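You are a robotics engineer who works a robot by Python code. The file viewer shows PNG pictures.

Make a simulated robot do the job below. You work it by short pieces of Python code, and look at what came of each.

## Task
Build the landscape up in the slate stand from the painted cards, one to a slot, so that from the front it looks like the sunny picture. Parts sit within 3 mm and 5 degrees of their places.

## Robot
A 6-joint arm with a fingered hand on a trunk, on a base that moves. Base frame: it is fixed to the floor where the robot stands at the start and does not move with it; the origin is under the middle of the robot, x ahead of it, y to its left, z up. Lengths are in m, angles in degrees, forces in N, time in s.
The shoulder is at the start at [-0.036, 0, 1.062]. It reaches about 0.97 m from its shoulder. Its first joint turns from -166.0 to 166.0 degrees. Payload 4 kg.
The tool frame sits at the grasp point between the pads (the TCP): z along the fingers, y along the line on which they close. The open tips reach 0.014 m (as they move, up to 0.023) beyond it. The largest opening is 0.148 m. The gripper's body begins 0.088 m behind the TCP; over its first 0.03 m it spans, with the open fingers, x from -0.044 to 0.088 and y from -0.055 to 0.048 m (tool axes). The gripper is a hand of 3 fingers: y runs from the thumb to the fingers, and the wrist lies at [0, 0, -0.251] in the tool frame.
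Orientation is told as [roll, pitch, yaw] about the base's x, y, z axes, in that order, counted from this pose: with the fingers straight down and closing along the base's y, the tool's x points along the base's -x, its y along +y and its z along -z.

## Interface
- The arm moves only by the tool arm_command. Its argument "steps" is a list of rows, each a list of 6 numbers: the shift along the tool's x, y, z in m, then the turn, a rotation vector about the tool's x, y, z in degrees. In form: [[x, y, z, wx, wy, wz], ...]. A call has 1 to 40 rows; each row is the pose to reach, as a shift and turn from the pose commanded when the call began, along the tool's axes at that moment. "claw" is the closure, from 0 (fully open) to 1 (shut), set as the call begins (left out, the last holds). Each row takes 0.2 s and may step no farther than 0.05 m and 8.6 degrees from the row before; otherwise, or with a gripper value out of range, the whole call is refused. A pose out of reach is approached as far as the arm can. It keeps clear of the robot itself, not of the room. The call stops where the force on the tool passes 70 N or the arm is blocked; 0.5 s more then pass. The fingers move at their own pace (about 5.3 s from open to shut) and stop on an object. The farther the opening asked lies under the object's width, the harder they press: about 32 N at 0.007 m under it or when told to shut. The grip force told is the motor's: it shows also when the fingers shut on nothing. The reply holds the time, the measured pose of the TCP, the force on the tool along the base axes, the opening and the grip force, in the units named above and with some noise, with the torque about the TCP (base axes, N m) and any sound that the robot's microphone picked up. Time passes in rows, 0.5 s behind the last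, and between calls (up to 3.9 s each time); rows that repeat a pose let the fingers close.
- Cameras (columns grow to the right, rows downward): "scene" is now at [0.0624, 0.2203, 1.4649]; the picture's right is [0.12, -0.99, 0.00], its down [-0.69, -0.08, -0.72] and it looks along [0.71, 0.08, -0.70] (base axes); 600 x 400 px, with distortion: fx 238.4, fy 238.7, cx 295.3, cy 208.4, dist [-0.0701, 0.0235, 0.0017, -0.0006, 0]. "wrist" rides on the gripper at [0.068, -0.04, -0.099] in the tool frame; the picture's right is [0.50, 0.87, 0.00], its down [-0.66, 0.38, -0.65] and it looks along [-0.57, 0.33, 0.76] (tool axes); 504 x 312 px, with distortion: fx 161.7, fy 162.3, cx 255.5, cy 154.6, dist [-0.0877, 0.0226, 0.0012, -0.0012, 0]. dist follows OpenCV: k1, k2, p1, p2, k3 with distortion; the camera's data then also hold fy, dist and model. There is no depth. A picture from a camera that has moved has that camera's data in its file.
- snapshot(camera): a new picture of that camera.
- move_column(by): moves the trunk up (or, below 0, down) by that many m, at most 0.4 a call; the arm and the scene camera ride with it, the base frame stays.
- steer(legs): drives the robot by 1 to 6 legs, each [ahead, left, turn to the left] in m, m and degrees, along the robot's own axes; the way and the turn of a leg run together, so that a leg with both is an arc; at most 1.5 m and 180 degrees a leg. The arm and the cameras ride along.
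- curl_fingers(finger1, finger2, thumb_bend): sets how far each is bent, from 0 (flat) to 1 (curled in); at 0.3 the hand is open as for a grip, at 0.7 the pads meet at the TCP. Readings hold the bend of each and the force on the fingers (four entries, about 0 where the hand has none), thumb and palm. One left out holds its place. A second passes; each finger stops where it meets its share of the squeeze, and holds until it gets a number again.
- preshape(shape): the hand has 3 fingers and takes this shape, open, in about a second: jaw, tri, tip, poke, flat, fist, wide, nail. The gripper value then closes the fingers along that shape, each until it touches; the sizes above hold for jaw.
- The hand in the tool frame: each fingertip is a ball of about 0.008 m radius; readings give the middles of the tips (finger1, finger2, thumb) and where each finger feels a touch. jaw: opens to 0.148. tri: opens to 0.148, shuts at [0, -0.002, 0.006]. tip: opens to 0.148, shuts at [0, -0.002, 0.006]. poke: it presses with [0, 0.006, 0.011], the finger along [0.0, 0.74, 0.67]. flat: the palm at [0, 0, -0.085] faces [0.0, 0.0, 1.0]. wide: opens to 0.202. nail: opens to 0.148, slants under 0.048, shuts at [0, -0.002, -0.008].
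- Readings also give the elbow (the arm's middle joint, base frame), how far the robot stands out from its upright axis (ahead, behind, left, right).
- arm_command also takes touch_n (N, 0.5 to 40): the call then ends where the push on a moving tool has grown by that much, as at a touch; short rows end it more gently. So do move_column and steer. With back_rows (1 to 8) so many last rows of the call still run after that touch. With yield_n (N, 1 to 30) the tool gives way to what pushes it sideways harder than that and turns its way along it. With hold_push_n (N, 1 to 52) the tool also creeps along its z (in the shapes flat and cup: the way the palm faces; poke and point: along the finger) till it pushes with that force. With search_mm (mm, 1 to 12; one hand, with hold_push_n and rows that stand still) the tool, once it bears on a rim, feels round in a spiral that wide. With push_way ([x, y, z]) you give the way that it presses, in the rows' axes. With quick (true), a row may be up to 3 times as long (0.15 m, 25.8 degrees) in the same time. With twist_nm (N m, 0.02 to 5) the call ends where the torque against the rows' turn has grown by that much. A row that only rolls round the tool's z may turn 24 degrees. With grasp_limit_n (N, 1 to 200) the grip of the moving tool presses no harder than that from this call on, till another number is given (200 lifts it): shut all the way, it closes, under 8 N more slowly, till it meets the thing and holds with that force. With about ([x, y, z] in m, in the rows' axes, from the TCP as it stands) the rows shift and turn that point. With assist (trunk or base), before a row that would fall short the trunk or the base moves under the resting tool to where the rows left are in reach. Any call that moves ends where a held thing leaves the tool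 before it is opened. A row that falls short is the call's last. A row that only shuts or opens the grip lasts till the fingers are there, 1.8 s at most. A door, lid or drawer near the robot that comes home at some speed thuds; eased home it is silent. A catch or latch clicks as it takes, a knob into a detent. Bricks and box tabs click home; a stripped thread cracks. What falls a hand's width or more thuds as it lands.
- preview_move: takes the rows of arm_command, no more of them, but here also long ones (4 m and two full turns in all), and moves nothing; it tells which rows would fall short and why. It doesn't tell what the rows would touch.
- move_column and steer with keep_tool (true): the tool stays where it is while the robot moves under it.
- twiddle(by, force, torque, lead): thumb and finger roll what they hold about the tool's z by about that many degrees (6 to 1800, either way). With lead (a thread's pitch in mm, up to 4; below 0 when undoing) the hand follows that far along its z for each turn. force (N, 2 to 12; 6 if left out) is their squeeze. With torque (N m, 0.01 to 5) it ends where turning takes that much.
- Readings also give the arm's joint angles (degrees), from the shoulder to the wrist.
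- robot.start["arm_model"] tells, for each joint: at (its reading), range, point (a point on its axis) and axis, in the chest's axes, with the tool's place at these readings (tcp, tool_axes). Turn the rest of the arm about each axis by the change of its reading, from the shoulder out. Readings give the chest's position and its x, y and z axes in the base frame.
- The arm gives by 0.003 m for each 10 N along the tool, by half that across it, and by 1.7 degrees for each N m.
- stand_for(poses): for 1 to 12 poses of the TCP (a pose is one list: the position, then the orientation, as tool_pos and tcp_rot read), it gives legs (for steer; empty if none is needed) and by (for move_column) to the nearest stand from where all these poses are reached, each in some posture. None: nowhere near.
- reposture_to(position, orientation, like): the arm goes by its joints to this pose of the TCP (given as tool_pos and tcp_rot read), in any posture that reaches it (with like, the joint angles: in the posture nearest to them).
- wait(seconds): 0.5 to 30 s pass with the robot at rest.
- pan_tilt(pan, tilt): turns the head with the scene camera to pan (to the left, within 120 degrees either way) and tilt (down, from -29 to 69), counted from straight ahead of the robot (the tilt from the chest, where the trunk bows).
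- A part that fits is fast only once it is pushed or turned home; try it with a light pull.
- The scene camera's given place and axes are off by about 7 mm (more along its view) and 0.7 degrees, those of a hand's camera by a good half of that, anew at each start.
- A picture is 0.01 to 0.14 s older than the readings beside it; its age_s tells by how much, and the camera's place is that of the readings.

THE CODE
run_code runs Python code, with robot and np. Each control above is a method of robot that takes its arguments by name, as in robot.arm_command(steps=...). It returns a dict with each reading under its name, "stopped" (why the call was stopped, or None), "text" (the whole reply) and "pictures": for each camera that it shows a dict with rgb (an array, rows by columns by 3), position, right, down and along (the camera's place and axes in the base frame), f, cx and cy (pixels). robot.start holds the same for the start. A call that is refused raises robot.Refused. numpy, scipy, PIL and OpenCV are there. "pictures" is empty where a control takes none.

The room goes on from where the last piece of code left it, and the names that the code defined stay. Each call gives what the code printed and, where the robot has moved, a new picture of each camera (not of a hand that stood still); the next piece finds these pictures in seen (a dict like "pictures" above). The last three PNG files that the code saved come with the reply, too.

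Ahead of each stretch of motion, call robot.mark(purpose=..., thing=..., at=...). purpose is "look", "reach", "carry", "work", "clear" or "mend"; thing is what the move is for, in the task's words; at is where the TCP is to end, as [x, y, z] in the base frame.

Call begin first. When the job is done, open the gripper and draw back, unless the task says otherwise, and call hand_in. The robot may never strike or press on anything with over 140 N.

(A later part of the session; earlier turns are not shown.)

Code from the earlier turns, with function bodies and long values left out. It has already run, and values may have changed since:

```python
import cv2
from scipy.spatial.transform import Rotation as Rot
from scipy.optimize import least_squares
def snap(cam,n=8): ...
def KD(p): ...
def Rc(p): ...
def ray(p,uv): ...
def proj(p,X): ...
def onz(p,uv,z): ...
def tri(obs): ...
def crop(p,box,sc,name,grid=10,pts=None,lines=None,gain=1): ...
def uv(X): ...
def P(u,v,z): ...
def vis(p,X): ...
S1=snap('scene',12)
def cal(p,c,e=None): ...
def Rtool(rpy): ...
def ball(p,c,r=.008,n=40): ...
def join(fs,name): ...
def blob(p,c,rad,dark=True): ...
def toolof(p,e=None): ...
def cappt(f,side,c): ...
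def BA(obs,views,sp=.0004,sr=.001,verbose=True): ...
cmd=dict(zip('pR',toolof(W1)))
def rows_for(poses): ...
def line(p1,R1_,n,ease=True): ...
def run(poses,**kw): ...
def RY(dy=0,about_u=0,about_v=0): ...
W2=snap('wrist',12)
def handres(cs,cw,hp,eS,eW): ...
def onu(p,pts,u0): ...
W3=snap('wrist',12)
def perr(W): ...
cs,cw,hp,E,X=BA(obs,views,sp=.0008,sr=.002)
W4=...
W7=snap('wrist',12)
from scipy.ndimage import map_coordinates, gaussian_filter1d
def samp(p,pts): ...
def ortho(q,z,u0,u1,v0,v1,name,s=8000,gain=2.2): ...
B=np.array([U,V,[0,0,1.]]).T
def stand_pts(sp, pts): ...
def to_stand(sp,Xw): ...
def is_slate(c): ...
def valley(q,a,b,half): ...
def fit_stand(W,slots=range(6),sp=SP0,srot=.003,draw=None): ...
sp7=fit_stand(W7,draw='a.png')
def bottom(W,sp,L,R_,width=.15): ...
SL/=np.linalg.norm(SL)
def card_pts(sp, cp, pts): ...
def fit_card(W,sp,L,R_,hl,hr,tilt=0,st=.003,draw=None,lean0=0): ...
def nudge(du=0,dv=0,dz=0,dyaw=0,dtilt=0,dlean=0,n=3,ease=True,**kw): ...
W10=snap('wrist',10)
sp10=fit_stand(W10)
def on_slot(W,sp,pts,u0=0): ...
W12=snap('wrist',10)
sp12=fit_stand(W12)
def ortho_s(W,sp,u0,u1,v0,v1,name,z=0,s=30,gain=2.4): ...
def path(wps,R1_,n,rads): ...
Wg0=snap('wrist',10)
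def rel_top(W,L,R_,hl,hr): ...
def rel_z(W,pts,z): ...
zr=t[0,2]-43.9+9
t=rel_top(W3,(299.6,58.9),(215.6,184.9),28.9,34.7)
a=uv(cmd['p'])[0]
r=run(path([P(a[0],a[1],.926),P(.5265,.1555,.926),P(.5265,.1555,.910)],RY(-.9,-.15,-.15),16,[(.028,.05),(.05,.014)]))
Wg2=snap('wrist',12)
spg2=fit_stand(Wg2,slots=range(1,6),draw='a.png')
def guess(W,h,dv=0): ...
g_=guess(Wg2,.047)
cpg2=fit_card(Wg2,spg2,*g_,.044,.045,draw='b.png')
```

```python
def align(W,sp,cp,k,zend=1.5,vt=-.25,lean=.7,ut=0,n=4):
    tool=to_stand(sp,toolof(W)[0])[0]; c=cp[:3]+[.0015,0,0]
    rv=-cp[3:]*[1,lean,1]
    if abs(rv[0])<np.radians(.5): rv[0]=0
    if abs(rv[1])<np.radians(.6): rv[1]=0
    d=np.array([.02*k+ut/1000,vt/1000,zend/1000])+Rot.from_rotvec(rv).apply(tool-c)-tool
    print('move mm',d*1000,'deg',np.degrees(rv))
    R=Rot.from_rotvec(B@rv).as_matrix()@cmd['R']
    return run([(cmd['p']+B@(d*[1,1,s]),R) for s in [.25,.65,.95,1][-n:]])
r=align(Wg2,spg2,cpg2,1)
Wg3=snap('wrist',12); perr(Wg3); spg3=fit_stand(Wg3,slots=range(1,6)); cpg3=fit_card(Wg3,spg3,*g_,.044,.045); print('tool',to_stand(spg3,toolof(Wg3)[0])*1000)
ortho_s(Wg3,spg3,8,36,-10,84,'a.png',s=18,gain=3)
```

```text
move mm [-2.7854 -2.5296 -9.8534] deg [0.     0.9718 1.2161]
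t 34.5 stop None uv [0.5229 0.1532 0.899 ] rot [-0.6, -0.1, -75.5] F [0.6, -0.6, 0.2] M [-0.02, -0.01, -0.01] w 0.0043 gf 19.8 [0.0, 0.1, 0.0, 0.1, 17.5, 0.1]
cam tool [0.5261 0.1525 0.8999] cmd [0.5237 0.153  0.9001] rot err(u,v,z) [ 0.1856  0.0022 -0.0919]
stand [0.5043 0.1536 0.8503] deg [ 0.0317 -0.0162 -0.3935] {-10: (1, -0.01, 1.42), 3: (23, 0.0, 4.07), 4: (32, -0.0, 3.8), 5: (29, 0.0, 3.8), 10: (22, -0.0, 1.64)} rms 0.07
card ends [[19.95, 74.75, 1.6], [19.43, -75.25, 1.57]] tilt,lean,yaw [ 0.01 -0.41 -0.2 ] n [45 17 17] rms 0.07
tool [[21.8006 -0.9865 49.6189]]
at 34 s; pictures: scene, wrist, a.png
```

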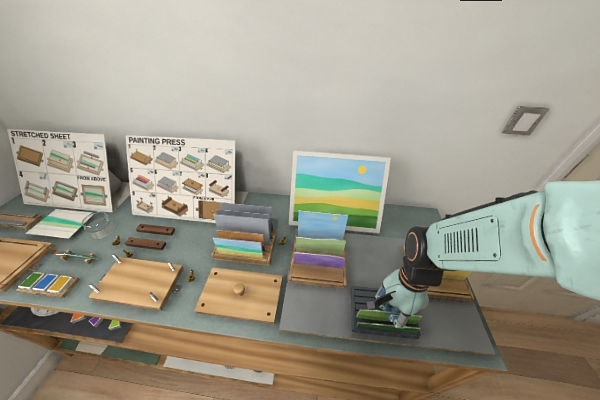

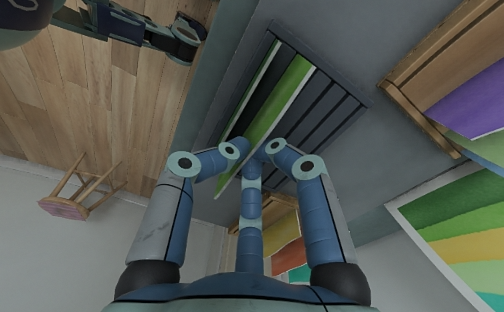

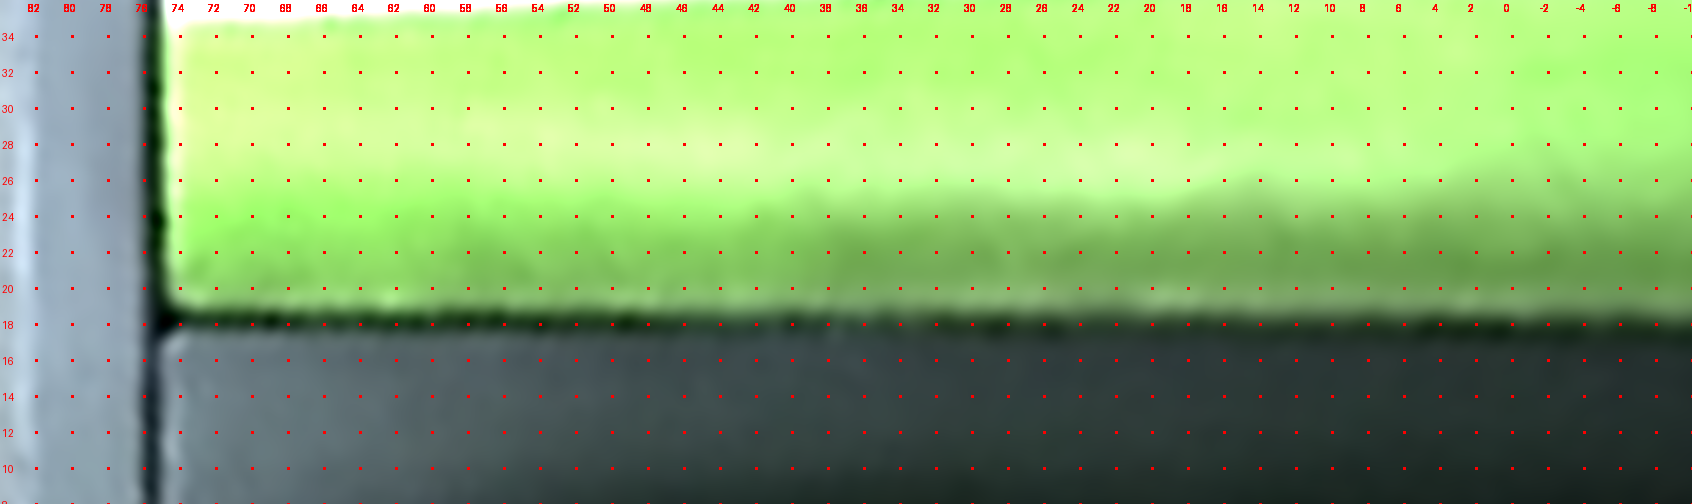

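```python
def insert(z0,du=0,dv=0,touch=4):
    p0=cmd['p'].copy(); zs=[1,2,3,4.5,6.5,8.5,10.5,z0+11,z0+12.2,z0+13.5]
    r=run([(p0+B@np.array([du,dv,-z])/1000,cmd['R']) for z in zs],touch_n=touch)
    if r['stopped']: cmd['p'][2]=r['tool_pos'][2]+.0005
    return r
r=insert(1.6,du=.15)
Wg4=snap('wrist',10); perr(Wg4); spg4=fit_stand(Wg4,slots=range(2,6)); print('tool',to_stand(spg4,toolof(Wg4)[0])*1000)
def cmp(Wa,Wb,name='a.png'):
    crop(Wa,(200,20,340,215),6,'t1.png',gain=1.8);crop(Wb,(200,20,340,215),6,'t2.png',gain=1.8);join(['t1.png','t2.png'],name)
cmp(Wg3,Wg4)
```

```text
t 36.7 stop None uv [0.5241 0.1524 0.8856] rot [-0.9, -0.1, -75.5] F [0.2, -0.2, 0.5] M [0.03, -0.02, -0.06] w 0.0044 gf 19.9 [0.0, 0.1, 0.0, 0.1, 17.6, 0.1]
cam tool [0.5252 0.1519 0.8846] cmd [0.5239 0.153  0.885 ] rot err(u,v,z) [ 0.1166  0.1027 -0.0866]
stand [0.5031 0.153  0.8494] deg [ 0.0127  0.0257 -0.3732] {-10: (1, -0.14, 1.38), 2: (6, -0.01, 4.22), 3: (21, -0.01, 4.08), 4: (32, 0.0, 3.79), 5: (29, 0.0, 3.84), 10: (22, 0.0, 1.8)} rms 0.07
tool [[22.0933 -0.9396 35.1966]]
at 37 s; pictures: scene, wrist, a.png
```

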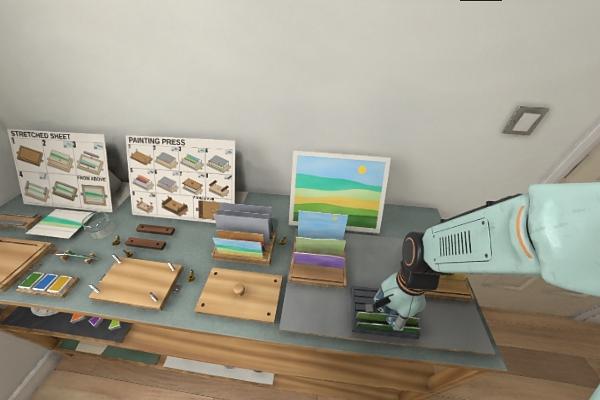

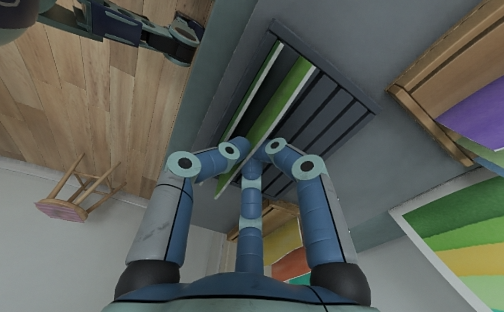

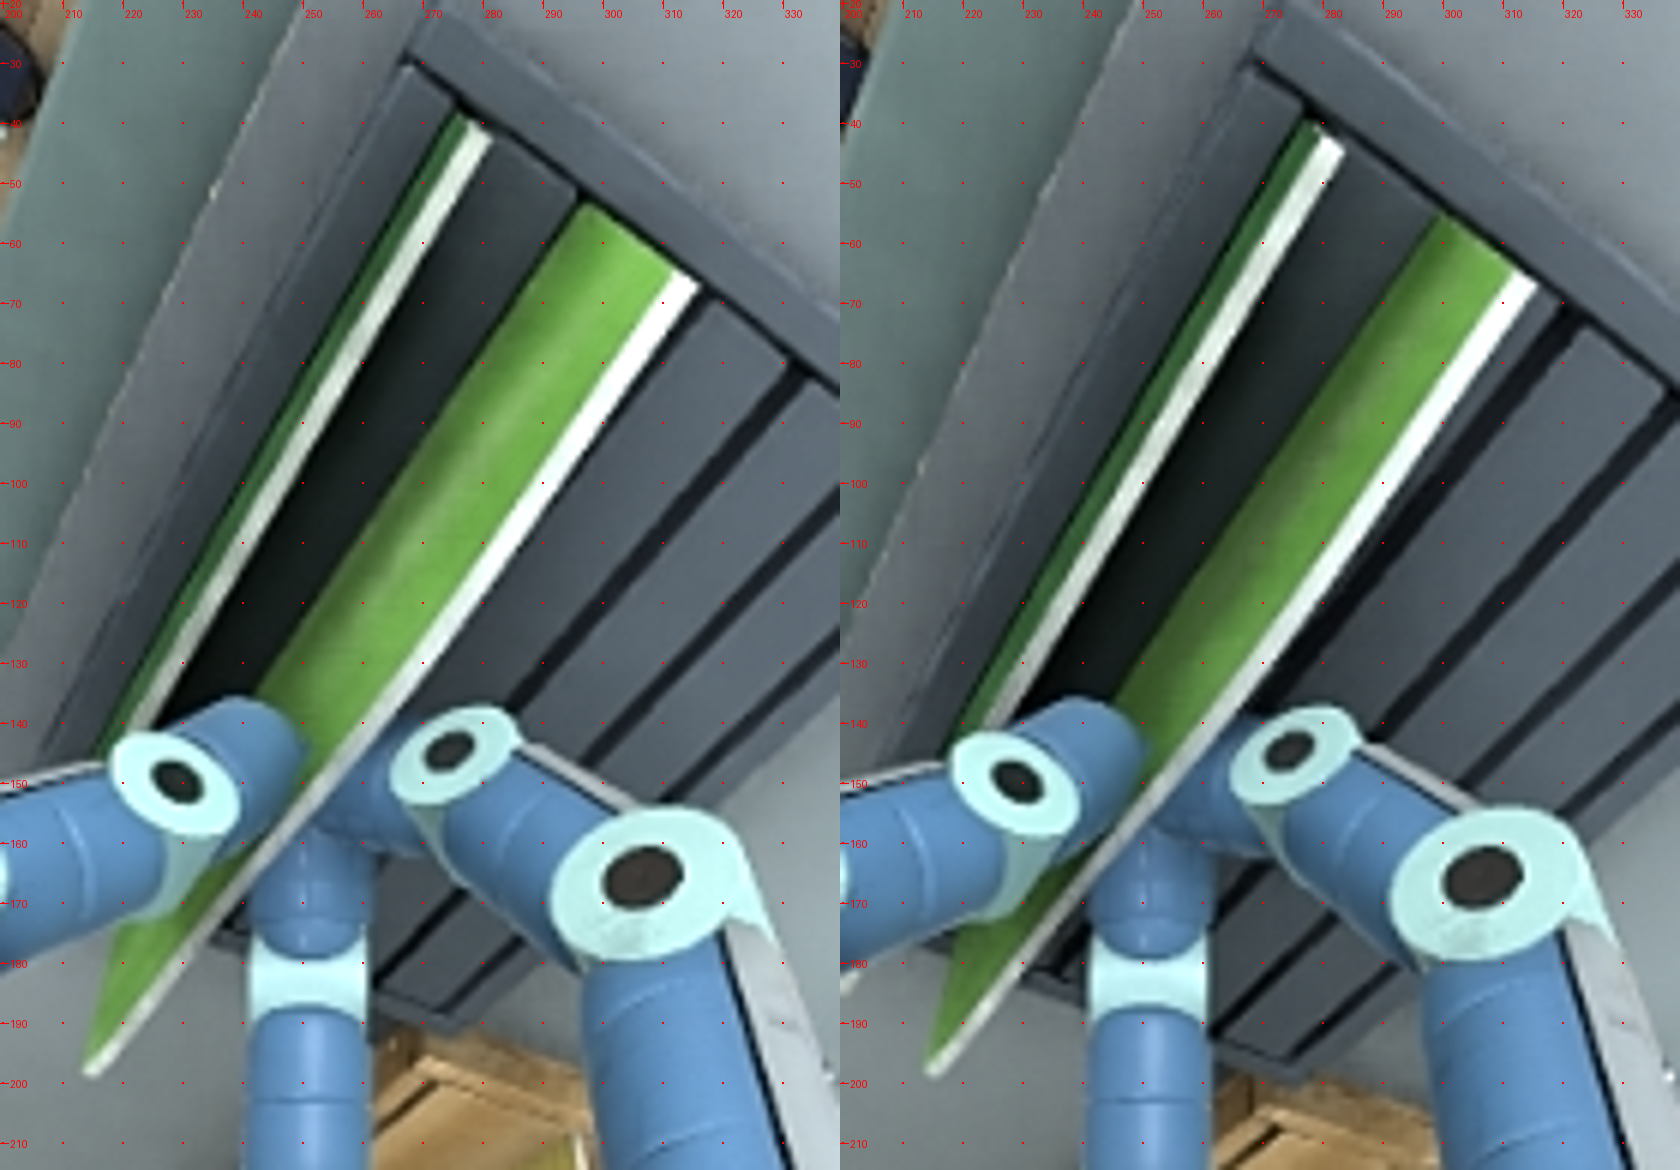

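```python
robot.mark(purpose='clear',thing='green card',at=P(.524,.153,.905))
r=run([(cmd['p'],cmd['R'])],claw=.88)
robot.mark(purpose='reach',thing='yellow card',at=P(.6755,-.028,.898))
a=uv(cmd['p'])[0]
r=run(path([P(a[0],a[1],.95),P(.6755,-.028,.95),P(.6755,-.028,.8985)],RY(-.3,-.15,-.15),17,[(.045,.07),(.07,.028)]),claw=.81)
Wy0=snap('wrist',10); perr(Wy0)
crop(Wy0,(130,0,480,260),4,'a.png',gain=1.5)
```

```text
t 37.9 stop None uv [0.5242 0.1524 0.8853] rot [-0.8, -0.1, -75.5] F [0.2, 0.8, 0.7] M [0.01, 0.0, 0.0] w 0.019 gf 0.0 [0.0, 0.0, 0.0, 0.1, 0.0, 0.1]
t 41.8 stop None uv [ 0.6768 -0.0274  0.8995] rot [0.3, -0.1, -75.9] F [0.2, -0.3, 1.3] M [0.03, -0.02, -0.01] w 0.0295 gf 0.1 [0.0, 0.0, 0.1, 0.1, 0.0, 0.1]
cam tool [ 0.6772 -0.028   0.8986] cmd [ 0.6755 -0.028   0.8985] rot err(u,v,z) [ 0.1263 -0.1338 -0.0669]
at 42 s; pictures: scene, wrist, a.png
```

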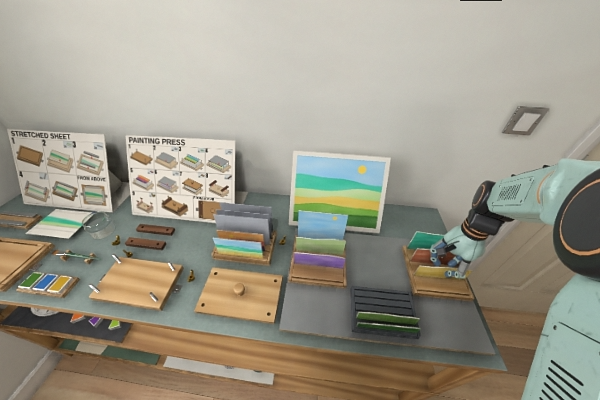

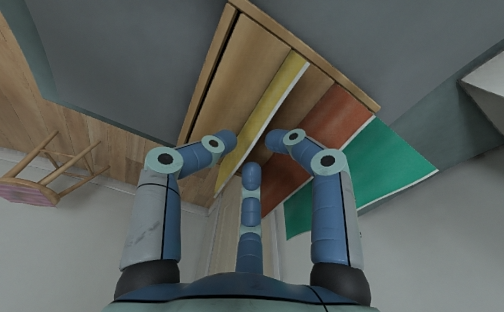

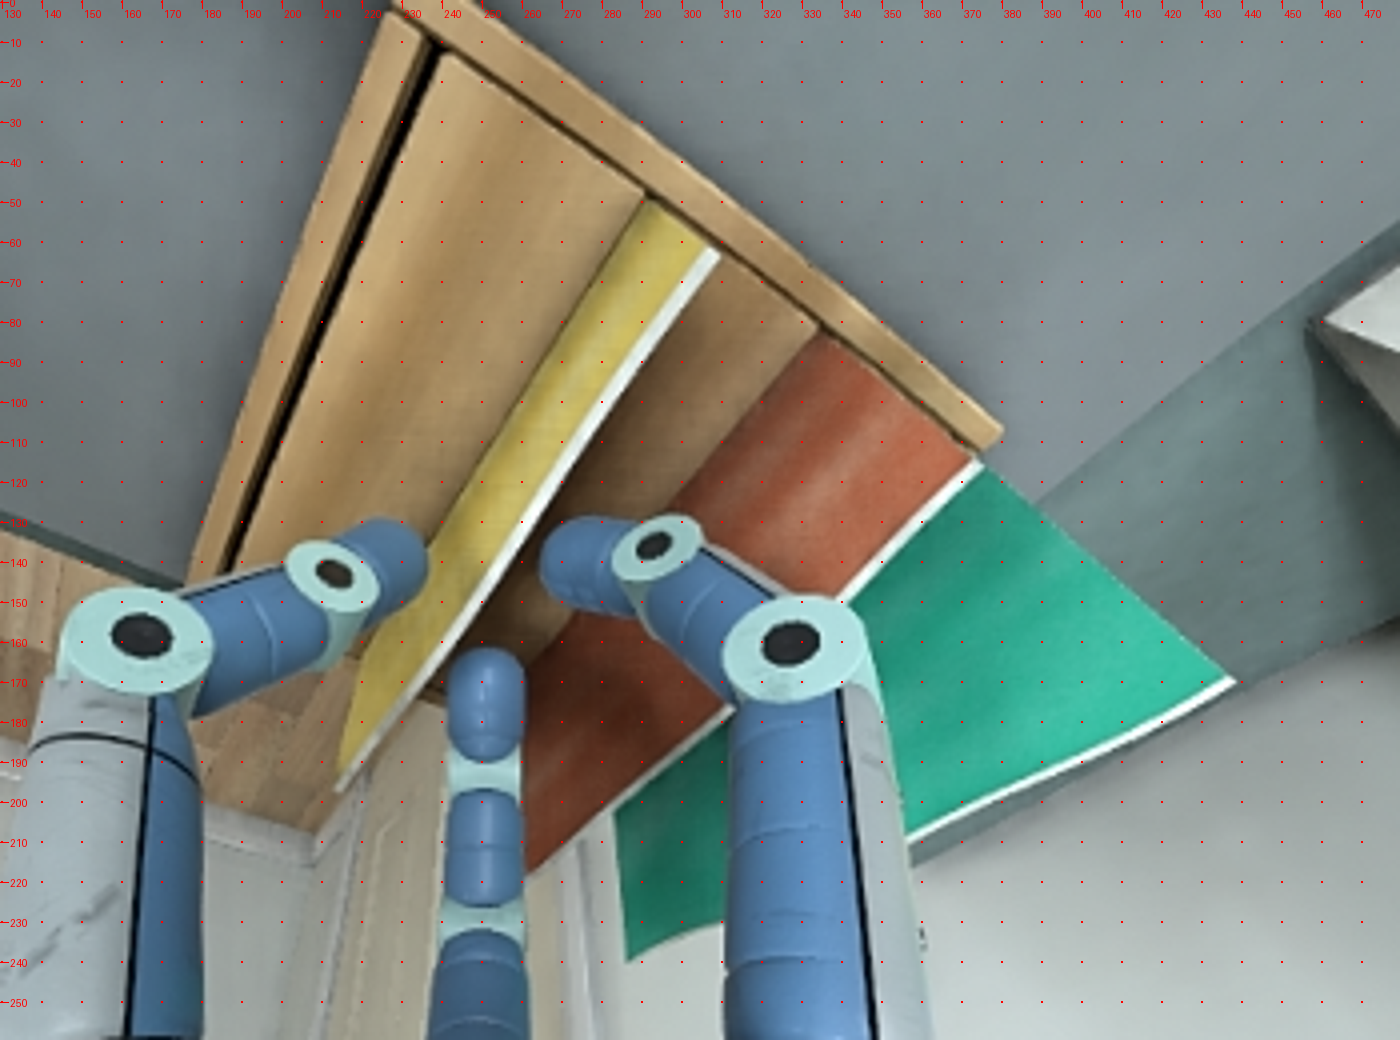

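```python
t=rel_top(Wy0,(307.9,62.2),(213.7,197.3),58.5,62.2); print(t)
for dz in(8,10): print('slot front edges',rel_z(Wy0,[(235.5,8.5),(290.5,47.8),(237,134),(334,80.7)],t[0,2]-58.5+dz))
print('teal top',rel_z(Wy0,[(437.8,169.2)],t[0,2]-58.5+98.1),rel_z(Wy0,[(286.3,240.5)],t[0,2]-58.5+88.6))
print('dg at grasp',rel_top(W4,(309.3,67),(212.7,203.2),28.9,34.7))
```

```text
[[ -3.3214  75.2775  -7.4214]
 [ -4.7707 -74.7155  -3.7214]]
slot front edges [[-56.2365  76.1514 -57.9214]
 [ -5.5067  75.8059 -57.9214]
 [ -6.3089 -23.6657 -57.9214]
 [ 45.8642  75.7238 -57.9214]]
slot front edges [[-56.0232  76.1519 -55.9214]
 [ -5.9477  75.8108 -55.9214]
 [ -6.7395 -22.3778 -55.9214]
 [ 44.7607  75.7298 -55.9214]]
teal top [[95.0745 74.8012 32.1786]] [[ 90.9952 -77.4035  22.6786]]
dg at grasp [[ -2.6351  73.7806  -3.0805]
 [ -3.9982 -76.2132   2.7195]]
at 42 s; pictures: none, as the robot has not moved
```

```python
r=run([(cmd['p'],cmd['R'])]*2,claw=1.0); print(r['fingertips'],r.get('touch'))
assert r['grasp_force']>15 and r['grip_width']>.001
robot.mark(purpose='carry',thing='yellow card',at=P(.5438,.153,.902))
a=uv(cmd['p'])[0]
r=run(path([P(a[0],a[1],.943),P(.5465,.151,.943),P(.5465,.151,.927)],RY(-.9,-.15,-.15),17,[(.028,.05),(.05,.014)]))
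print(r['fingertips'],r.get('touch'))
Wy2=snap('wrist',12); perr(Wy2); SP0=np.array([.5034,.1533,.8503,.0008,0,-.0066]); spy2=fit_stand(Wy2,slots=range(2,6),sp=SP0,srot=.0015,draw='a.png')
g_=guess(Wy2,.065)
cpy2=fit_card(Wy2,spy2,*g_,.0585,.062,draw='b.png'); _=fit_card(Wy2,spy2,*g_,.0585,.062,st=.1); print('tool',to_stand(spy2,toolof(Wy2)[0])*1000)
```

```text
t 43.7 stop None uv [ 0.6766 -0.0275  0.8992] rot [0.3, -0.2, -75.9] F [0.2, 0.1, -0.6] M [-0.01, 0.0, 0.03] w 0.0016 gf 20.3 [0.0, 0.0, 0.0, 0.0, 18.7, 0.0]
[[0.0063, 0.0043, 0.0054], [-0.005, 0.0029, 0.0054], [0.0003, -0.0087, 0.0046]] [None, None, [-0.0002, -0.0046, 0.0057]]
t 47.4 stop None uv [0.5458 0.1511 0.9264] rot [0.4, 0.2, -76.6] F [-0.5, 0.8, -0.3] M [-0.02, -0.02, 0.01] w 0.0016 gf 20.0 [0.0, 0.1, 0.0, 0.1, 18.5, 0.0]
[[0.0063, 0.0043, 0.0054], [-0.005, 0.0029, 0.0054], [0.0003, -0.0087, 0.0046]] [None, None, [-0.0004, -0.0036, 0.006]]
cam tool [0.5487 0.1496 0.9273] cmd [0.5465 0.151  0.927 ] rot err(u,v,z) [ 0.4022 -0.2074  0.0969]
stand [0.5045 0.1527 0.8507] deg [ 0.0381 -0.001  -0.3471] {4: (25, -0.0, 4.07), 5: (28, 0.0, 3.99), 10: (15, 0.0, 1.53)} rms 0.05
card ends [[42.83, 74.11, 13.43], [42.46, -75.88, 11.36]] tilt,lean,yaw [ 0.79 -0.13 -0.14] n [51 25 17] rms 0.09
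card ends [[42.57, 74.24, 14.54], [42.36, -75.73, 11.77]] tilt,lean,yaw [ 1.06  0.01 -0.08] n [51 25 17] rms 0.07
tool [[44.198  -2.8158 76.6643]]
at 47 s; pictures: scene, wrist, a.png, b.png
```

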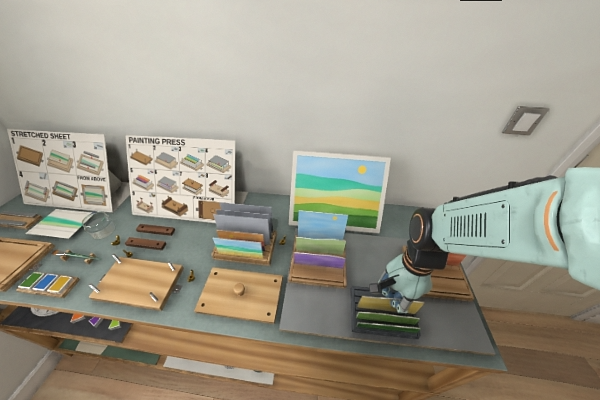

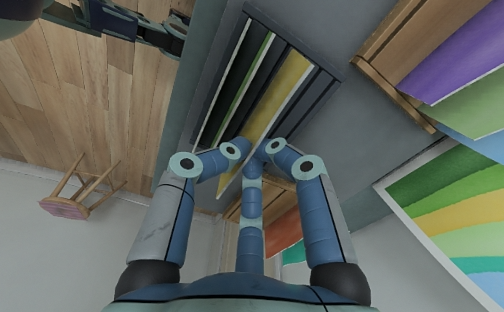

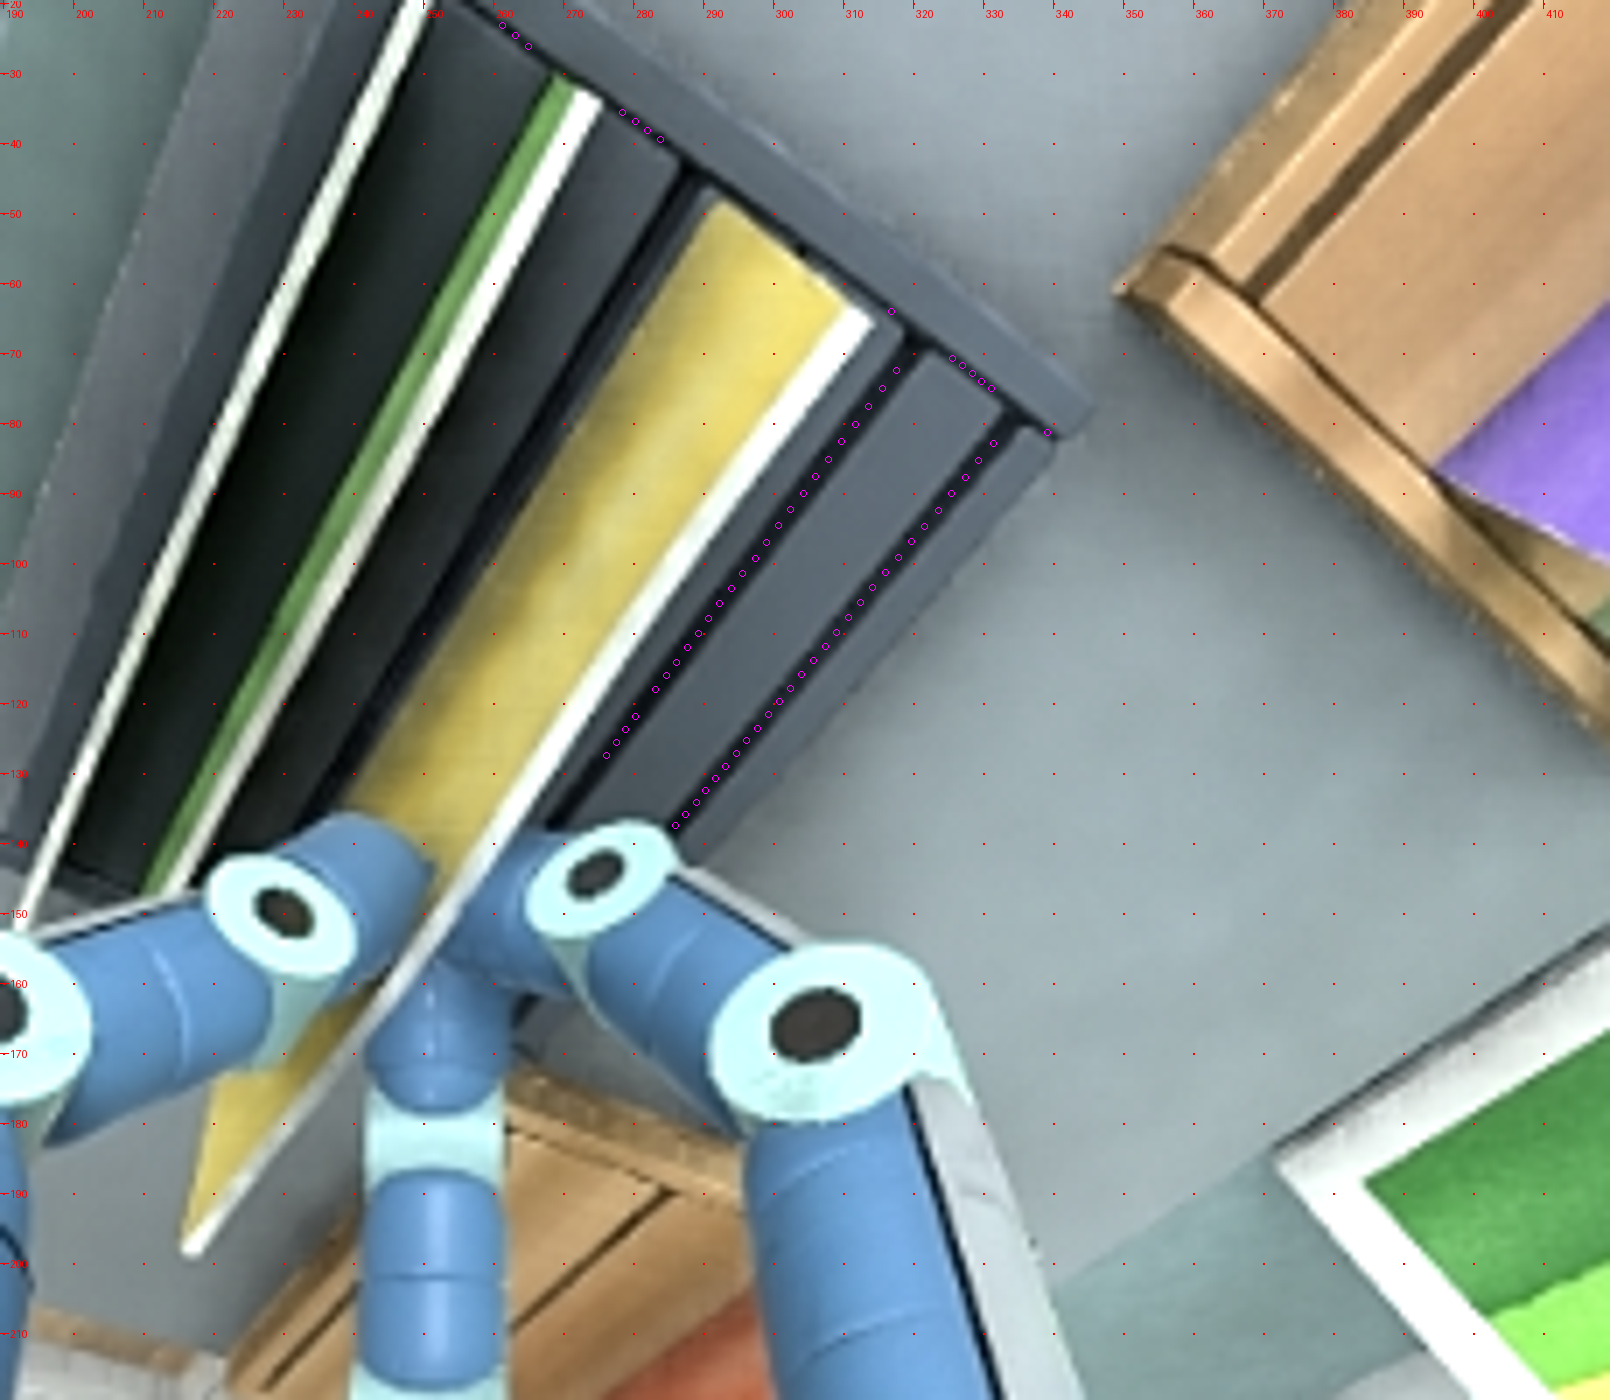

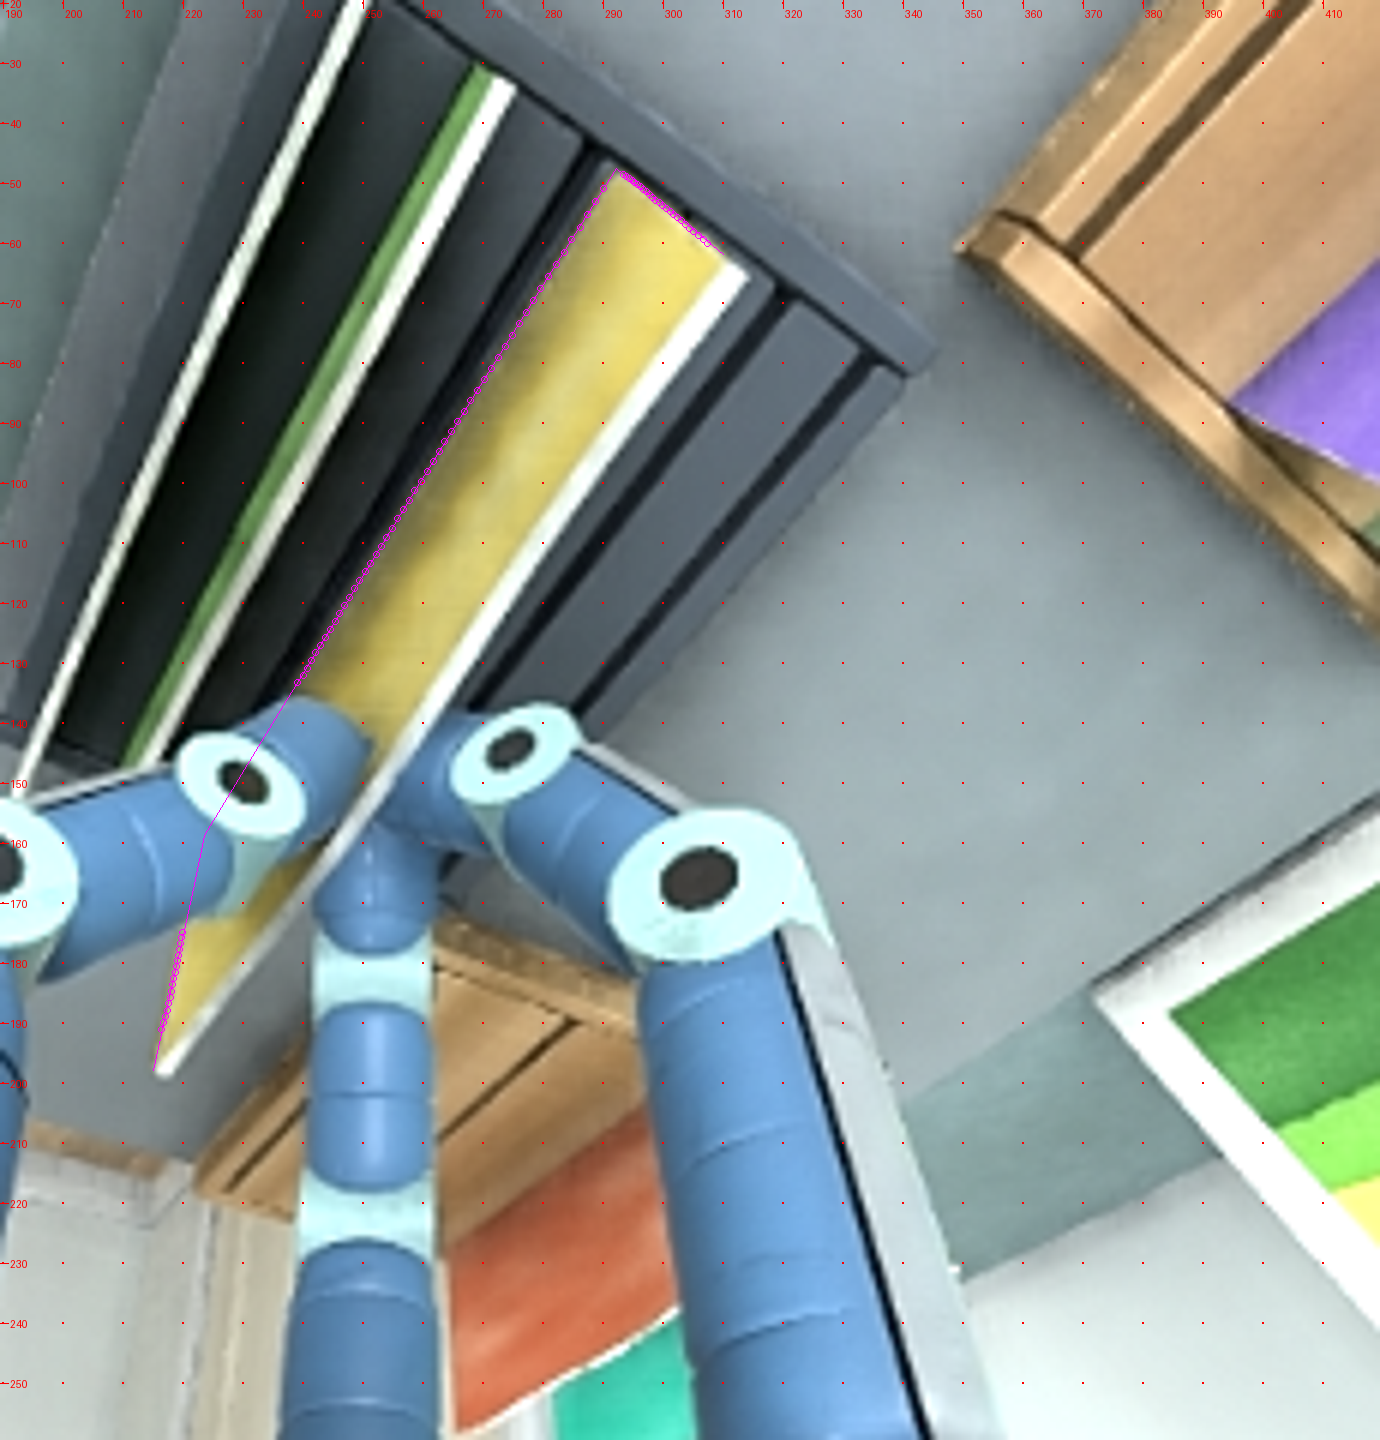

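```python
ortho_s(Wy2,spy2,-80,260,-270,270,'a.png',z=-5,s=3,gain=1.8) if False else None
def on_z(W,sp,pts,z):
    q=cal(W,cw); o=to_stand(sp,q['position'])[0]; d=Rot.from_rotvec(sp[3:]).inv().apply(uv(ray(q,pts))); return (o+d*((z/1000-o[2])/d[:,2:]))*1000
print('Lrack slot',on_z(Wy2,spy2,[(369,61),(405,21)],-5))
print('Lrack gap',on_z(Wy2,spy2,[(362,57),(393,86),(417,110)],-5))
print('Rrack slots',on_z(Wy2,spy2,[(228,217.5),(239.5,205),(285,190.3),(263,209)],-5))
print('table',on_z(W7,sp7,[(237.5,10),(210,82),(184,148)],-32.4))
print('board',on_z(W7,sp7,[(278.8,10),(240.5,83),(208,148)],-19.5),on_z(Wy2,spy2,[(219.5,20),(191,101)],-19.5))
crop(Wy2,(100,0,504,312),4,'a.png',gain=1.8,grid=20)
```

```text
Lrack slot [[120.4337 106.7931  -5.    ]
 [120.6358 144.9408  -5.    ]]
Lrack gap [[111.0428 105.2149  -5.    ]
 [166.7472 105.7843  -5.    ]
 [223.0987 105.7796  -5.    ]]
Rrack slots [[ 120.5788 -250.9113   -5.    ]
 [ 120.4393 -191.9702   -5.    ]
 [ 171.2824 -107.8486   -5.    ]
 [ 169.7023 -181.6523   -5.    ]]
table [[-53.8712  75.8173 -32.4   ]
 [-52.2327   8.2829 -32.4   ]
 [-53.1052 -94.4092 -32.4   ]]
board [[-25.1152  92.088  -19.5   ]
 [-24.9195  27.1376 -19.5   ]
 [-24.5133 -65.8286 -19.5   ]] [[-25.441   58.5434 -19.5   ]
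 [-25.5597 -34.3897 -19.5   ]]
at 47 s; pictures: a.png
```

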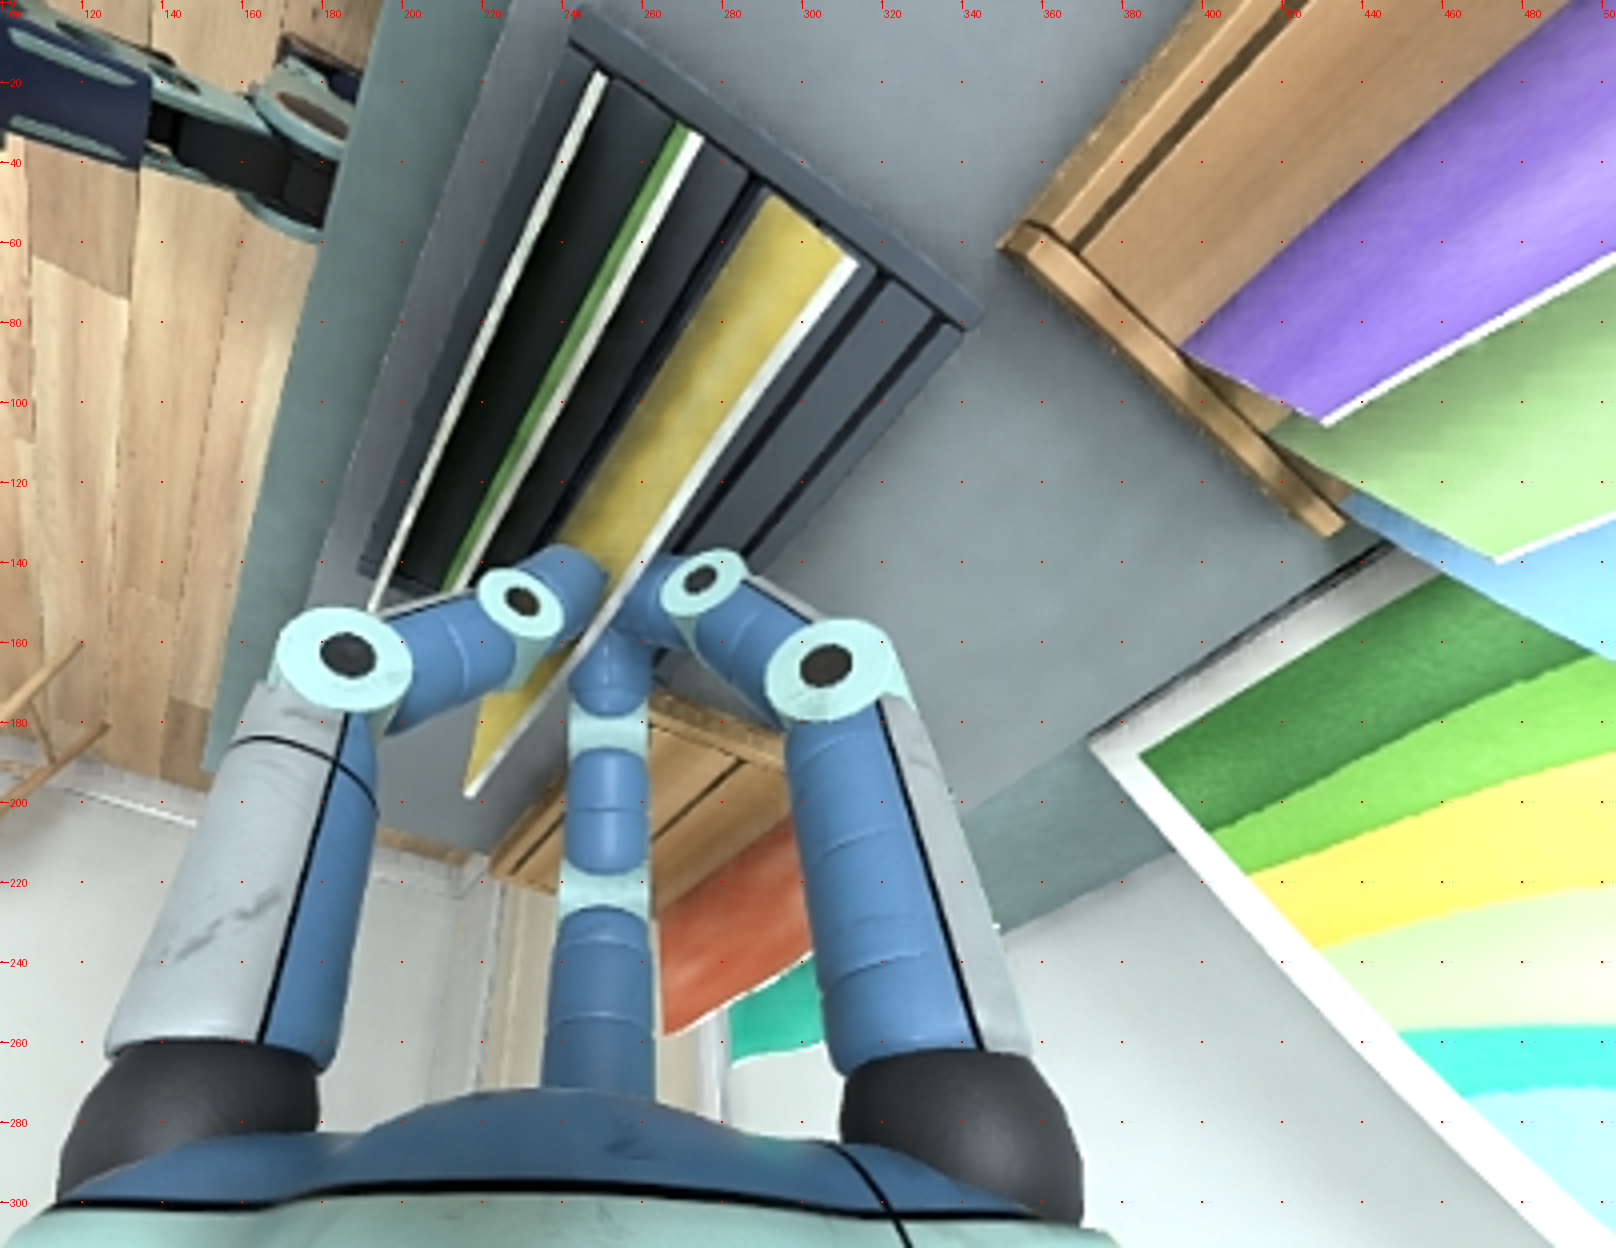

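```python
HM=np.zeros((312,504),np.uint8)
for poly in [[(120,312),(124,258),(160,168),(165,153),(182,148),(200,148),(215,143),(224,137),(240,132),(255,140),(268,134),(286,134),(292,143),(312,152),(325,158),(335,178),(364,265),(375,312),(305,312),(291,184),(266,166),(266,312),(236,312),(238,172),(222,177),(197,187),(197,205),(175,312)]]:
    cv2.fillPoly(HM,[np.int32(poly)],1)
def chroma(c): return c/max(c.sum(),1e-6)
def is_wood(c): return c[0]>1.12*c[1] and c[1]>1.15*c[2] and c.mean()>25
def prof(W,a,t,n,s): return np.mean([samp(W,a+j*t+np.outer(s,n)) for j in(-.7,0,.7)],0)
def meas(W,a,b,hw,kind,mask):
    t=(b-a)/np.linalg.norm(b-a); n=np.array([-t[1],t[0]]); ext=hw+(2.6 if kind in('slate','wood') else 3.5); s=np.arange(-ext,ext+.01,.1)
    for e in(a-ext*n,a,a+ext*n):
        if not(2<e[0]<501 and 2<e[1]<309) or mask[int(round(e[1])),int(round(e[0]))]: return
    pr=prof(W,a,t,n,s); c0,c1=pr[:7].mean(0),pr[-7:].mean(0)
    if kind in('slate','wood'):
        ok=(lambda c:c.mean()>11 and np.linalg.norm(c-SL*(c@SL))<3+.03*c.mean()) if kind=='slate' else is_wood
        if not(ok(c0) and ok(c1)): return
        g=pr.mean(1); l,h_=c0.mean(),c1.mean()
        if max(l,h_)>1.4*min(l,h_): return
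        g=g/np.interp(s,[s[3],s[-4]],[l,h_]); i=np.argmin(gaussian_filter1d(g,hw*6+1))
        if g[i]>.85: return
        m=(1+g[i])/2; j0=np.where(g[:i]>m)[0]; j1=np.where(g[i:]>m)[0]
        if not len(j0) or not len(j1): return
        j0=j0[-1]; j1=j1[0]+i; e0=np.interp(m,[g[j0+1],g[j0]],[s[j0+1],s[j0]]); e1=np.interp(m,[g[j1-1],g[j1]],[s[j1-1],s[j1]])
        if e1-e0>2*hw+1.6: return
        return a+n*(e0+e1)/2,n
    if kind=='table':
        if not((is_wood(c0) and c1[1]>c1[0]*1.05) or (is_wood(c1) and c0[1]>c0[0]*1.05)): return
    if kind=='pic':
        gr=lambda c:c[1]>1.25*c[0] and c[1]>1.25*c[2]; wh=lambda c:c.min()>.88*c.max()
        if not((gr(c0) and wh(c1)) or (gr(c1) and wh(c0))): return
    g=(pr-c0)@(c1-c0)/((c1-c0)@(c1-c0)); j=np.where((g[:-1]<.5)&(g[1:]>=.5))[0]
    if len(j)==1: return a+n*np.interp(.5,g[j[0]:j[0]+2],s[j[0]:j[0]+2]),n
G0=np.array([120.5,-5,105.6,-53,-32.4,0,0,0,0,50.])  # rack u,z,gap v; table u,z,slope; picture u,z,slope; rack pitch
xp=to_stand(SP0,tri([(cal(Wy2,cw),(384.2,188.3)),(cal(W7,cw),(401.8,209)),(cal(W2,cw),(446,86.8)),(cal(S1,cs),(375.4,228.2))])[0])[0]*1000; G0[6:8]=xp[0],xp[2]; print(xp)
def lpt(name,s,G):
    s=np.asarray(s,float); o=0*s
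    if name[0]=='s': return np.c_[o+20*int(name[1]),s,o]
    if name=='gl': return np.c_[s,o+75.6,o]
    if name=='gr': return np.c_[s,o-75.6,o]
    if name[0] in'LR': return np.c_[o+G[0]+G[9]*int(name[1]),s,o+G[1]]
    if name=='lgap': return np.c_[s,o+G[2],o+G[1]]
    if name=='table': return np.c_[G[3]+G[5]*s/100,s,o+G[4]]
    if name=='pic': return np.c_[G[6]+G[8]*(s-xp[1])/100,s,o+G[7]]
gs=[20*k+d for k in range(-1,6) for d in(6,8,10,12,14) if -7<20*k+d<107]
LN={**{f's{k}':('slate',np.arange(-71,72,3),2) for k in range(6)},'gl':('slate',gs,.5),'gr':('slate',gs,.5),
 **{f'L{k}':('wood',np.arange(112,250,5),2) for k in range(4)},**{f'R{k}':('wood',np.arange(-245,-115,7),2) for k in range(4)},'lgap':('wood',np.arange(127,164,3),.5),
 'table':('table',np.arange(-280,200,7),0),'pic':('pic',np.arange(xp[1]+15,xp[1]+200,6),0)}
def measure(W,sp,G,names,h):
    samp(W,[(0,0)]); q=cal(W,cw); M={}; mask=HM
    for nm in names:
        kind,ss,w=LN[nm]; ss=np.array(ss,float); X0=lpt(nm,ss,G); Xw=stand_pts(sp,X0/1000); Xc=(Xw-q['position'])@Rc(q); okk=(Xc[:,2]>0)&(np.hypot(Xc[:,0],Xc[:,1])<1.9*Xc[:,2])
        A=proj(q,Xw); Bq=proj(q,stand_pts(sp,lpt(nm,ss+1,G)/1000)); C=proj(q,stand_pts(sp,(X0+([0,w,0] if nm in('gl','gr','lgap') else [w,0,0]))/1000)); out=[]
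        for s_,a,b,c,k in zip(ss,A,Bq,C,okk):
            if not k: continue
            t=(b-a)/np.linalg.norm(b-a); o=meas(W,a,b,abs(t[0]*(c-a)[1]-t[1]*(c-a)[0]),kind,mask)
            if o: out.append(np.r_[s_,o[0],o[1]])
        if len(out)>1: M[nm]=np.array(out)
    return M
def resid(q,sp,G,M): return {nm:((proj(q,stand_pts(sp,lpt(nm,m[:,0],G)/1000))-m[:,1:3])*m[:,3:5]).sum(1) for nm,m in M.items()}
SG=lambda nm:.15 if nm[0]=='s' or nm=='gl' else .3
def vres(q,sp,G,M): return np.concatenate([r/SG(nm) for nm,r in resid(q,sp,G,M).items()]+[(sp[:3]-SP0[:3])/.001,(sp[3:]-SP0[3:])/.002])
def names_for(k0,extra): return [f's{k}' for k in range(k0,6)]+['gl','gr','lgap','table','pic']+extra
VS=[[W7,sp7,names_for(0,['R0'])],[W10,sp10,names_for(1,['R0'])],[W12,sp12,names_for(1,['R0'])],[Wg2,spg2,names_for(1,['R0','L0'])],[Wg3,spg3,names_for(2,['R0','L0'])],[Wg4,spg4,names_for(2,['R0','L0'])],[Wy2,spy2,names_for(2,['R0','L0','R1'])]]
def report(q,sp,G,M): print(np.round(sp[:3]*1000,2),np.degrees(sp[3:]).round(2),{nm:(len(r),round(float(np.median(r)),2)) for nm,r in resid(q,sp,G,M).items()})
def joint(VS,G,iters=2):
    for it in range(iters):
        Ms=[measure(W,sp,G,nm,0) for W,sp,nm in VS]; qs=[cal(v[0],cw) for v in VS]; n=len(G)
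        f=lambda x:np.concatenate([(x[:n]-G0)/3]+[vres(q,x[n+6*i:n+6*i+6]/1000,x[:n],M) for i,(q,M) in enumerate(zip(qs,Ms))])
        o=least_squares(f,np.r_[G,np.concatenate([v[1] for v in VS])*1000],loss='soft_l1',max_nfev=25); G=o.x[:n]
        for i,v in enumerate(VS): v[1]=o.x[n+6*i:n+6*i+6]/1000
    print('G',G)
    for q,v,M in zip(qs,VS,Ms): report(q,v[1],G,M)
    return G
G=joint(VS,G0.copy())
```

```text
[353.5316 -15.1557 -14.0546]
G [120.0874  -5.1184 105.1209 -54.5094 -34.5995   0.073  351.9204 -12.4457  -0.007   49.9004]
[503.76 154.83 849.46] [ 0.1   0.08 -0.33] {'s2': (20, 0.03), 's3': (24, -0.02), 's4': (29, -0.0), 's5': (25, 0.01), 'gl': (22, 0.01), 'gr': (3, 0.14), 'lgap': (10, -0.08), 'table': (25, 0.01), 'pic': (19, 0.0), 'R0': (4, 0.09)}
[503.53 153.74 850.24] [ 0.07 -0.01 -0.36] {'s1': (9, 0.01), 's2': (19, -0.0), 's3': (25, -0.01), 's4': (28, 0.0), 's5': (24, 0.01), 'gl': (22, -0.0), 'gr': (3, -0.04), 'lgap': (9, 0.05), 'table': (23, -0.0), 'pic': (19, 0.0), 'R0': (4, -0.05)}
[503.09 152.95 850.96] [ 0.09  0.   -0.37] {'s1': (16, 0.01), 's2': (19, -0.04), 's3': (26, 0.01), 's4': (28, 0.05), 's5': (24, -0.02), 'gl': (25, -0.01), 'gr': (3, -0.3), 'lgap': (10, 0.02), 'table': (22, 0.03), 'pic': (17, 0.02), 'R0': (5, -0.06)}
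[502.67 153.44 849.88] [ 0.1  -0.09 -0.39] {'s1': (16, 0.04), 's3': (22, 0.01), 's4': (23, 0.02), 's5': (28, -0.03), 'gl': (20, -0.0), 'lgap': (13, -0.03), 'table': (20, -0.03), 'pic': (19, 0.02), 'L0': (12, -0.01)}
[504.25 153.62 850.31] [ 0.08 -0.   -0.39] {'s3': (21, 0.01), 's4': (24, 0.01), 's5': (29, -0.02), 'gl': (22, 0.02), 'gr': (2, 0.05), 'lgap': (13, 0.0), 'table': (22, -0.01), 'pic': (19, 0.03), 'L0': (12, -0.02)}
[502.75 152.97 850.03] [ 0.1   0.17 -0.33] {'s2': (8, -0.08), 's3': (20, -0.02), 's4': (26, 0.03), 's5': (29, 0.01), 'gl': (22, -0.03), 'gr': (3, 0.06), 'lgap': (13, 0.05), 'table': (3, 1.39), 'pic': (19, -0.03), 'L0': (10, 0.06)}
[504.43 152.67 850.75] [ 0.15 -0.07 -0.3 ] {'s4': (28, -0.0), 's5': (26, 0.01), 'gl': (17, -0.01), 'lgap': (13, -0.0), 'table': (8, -0.09), 'pic': (19, -0.01), 'R0': (4, 0.06), 'L0': (9, -0.01), 'R1': (6, -0.01)}
at 47 s; pictures: none, as the robot has not moved
```

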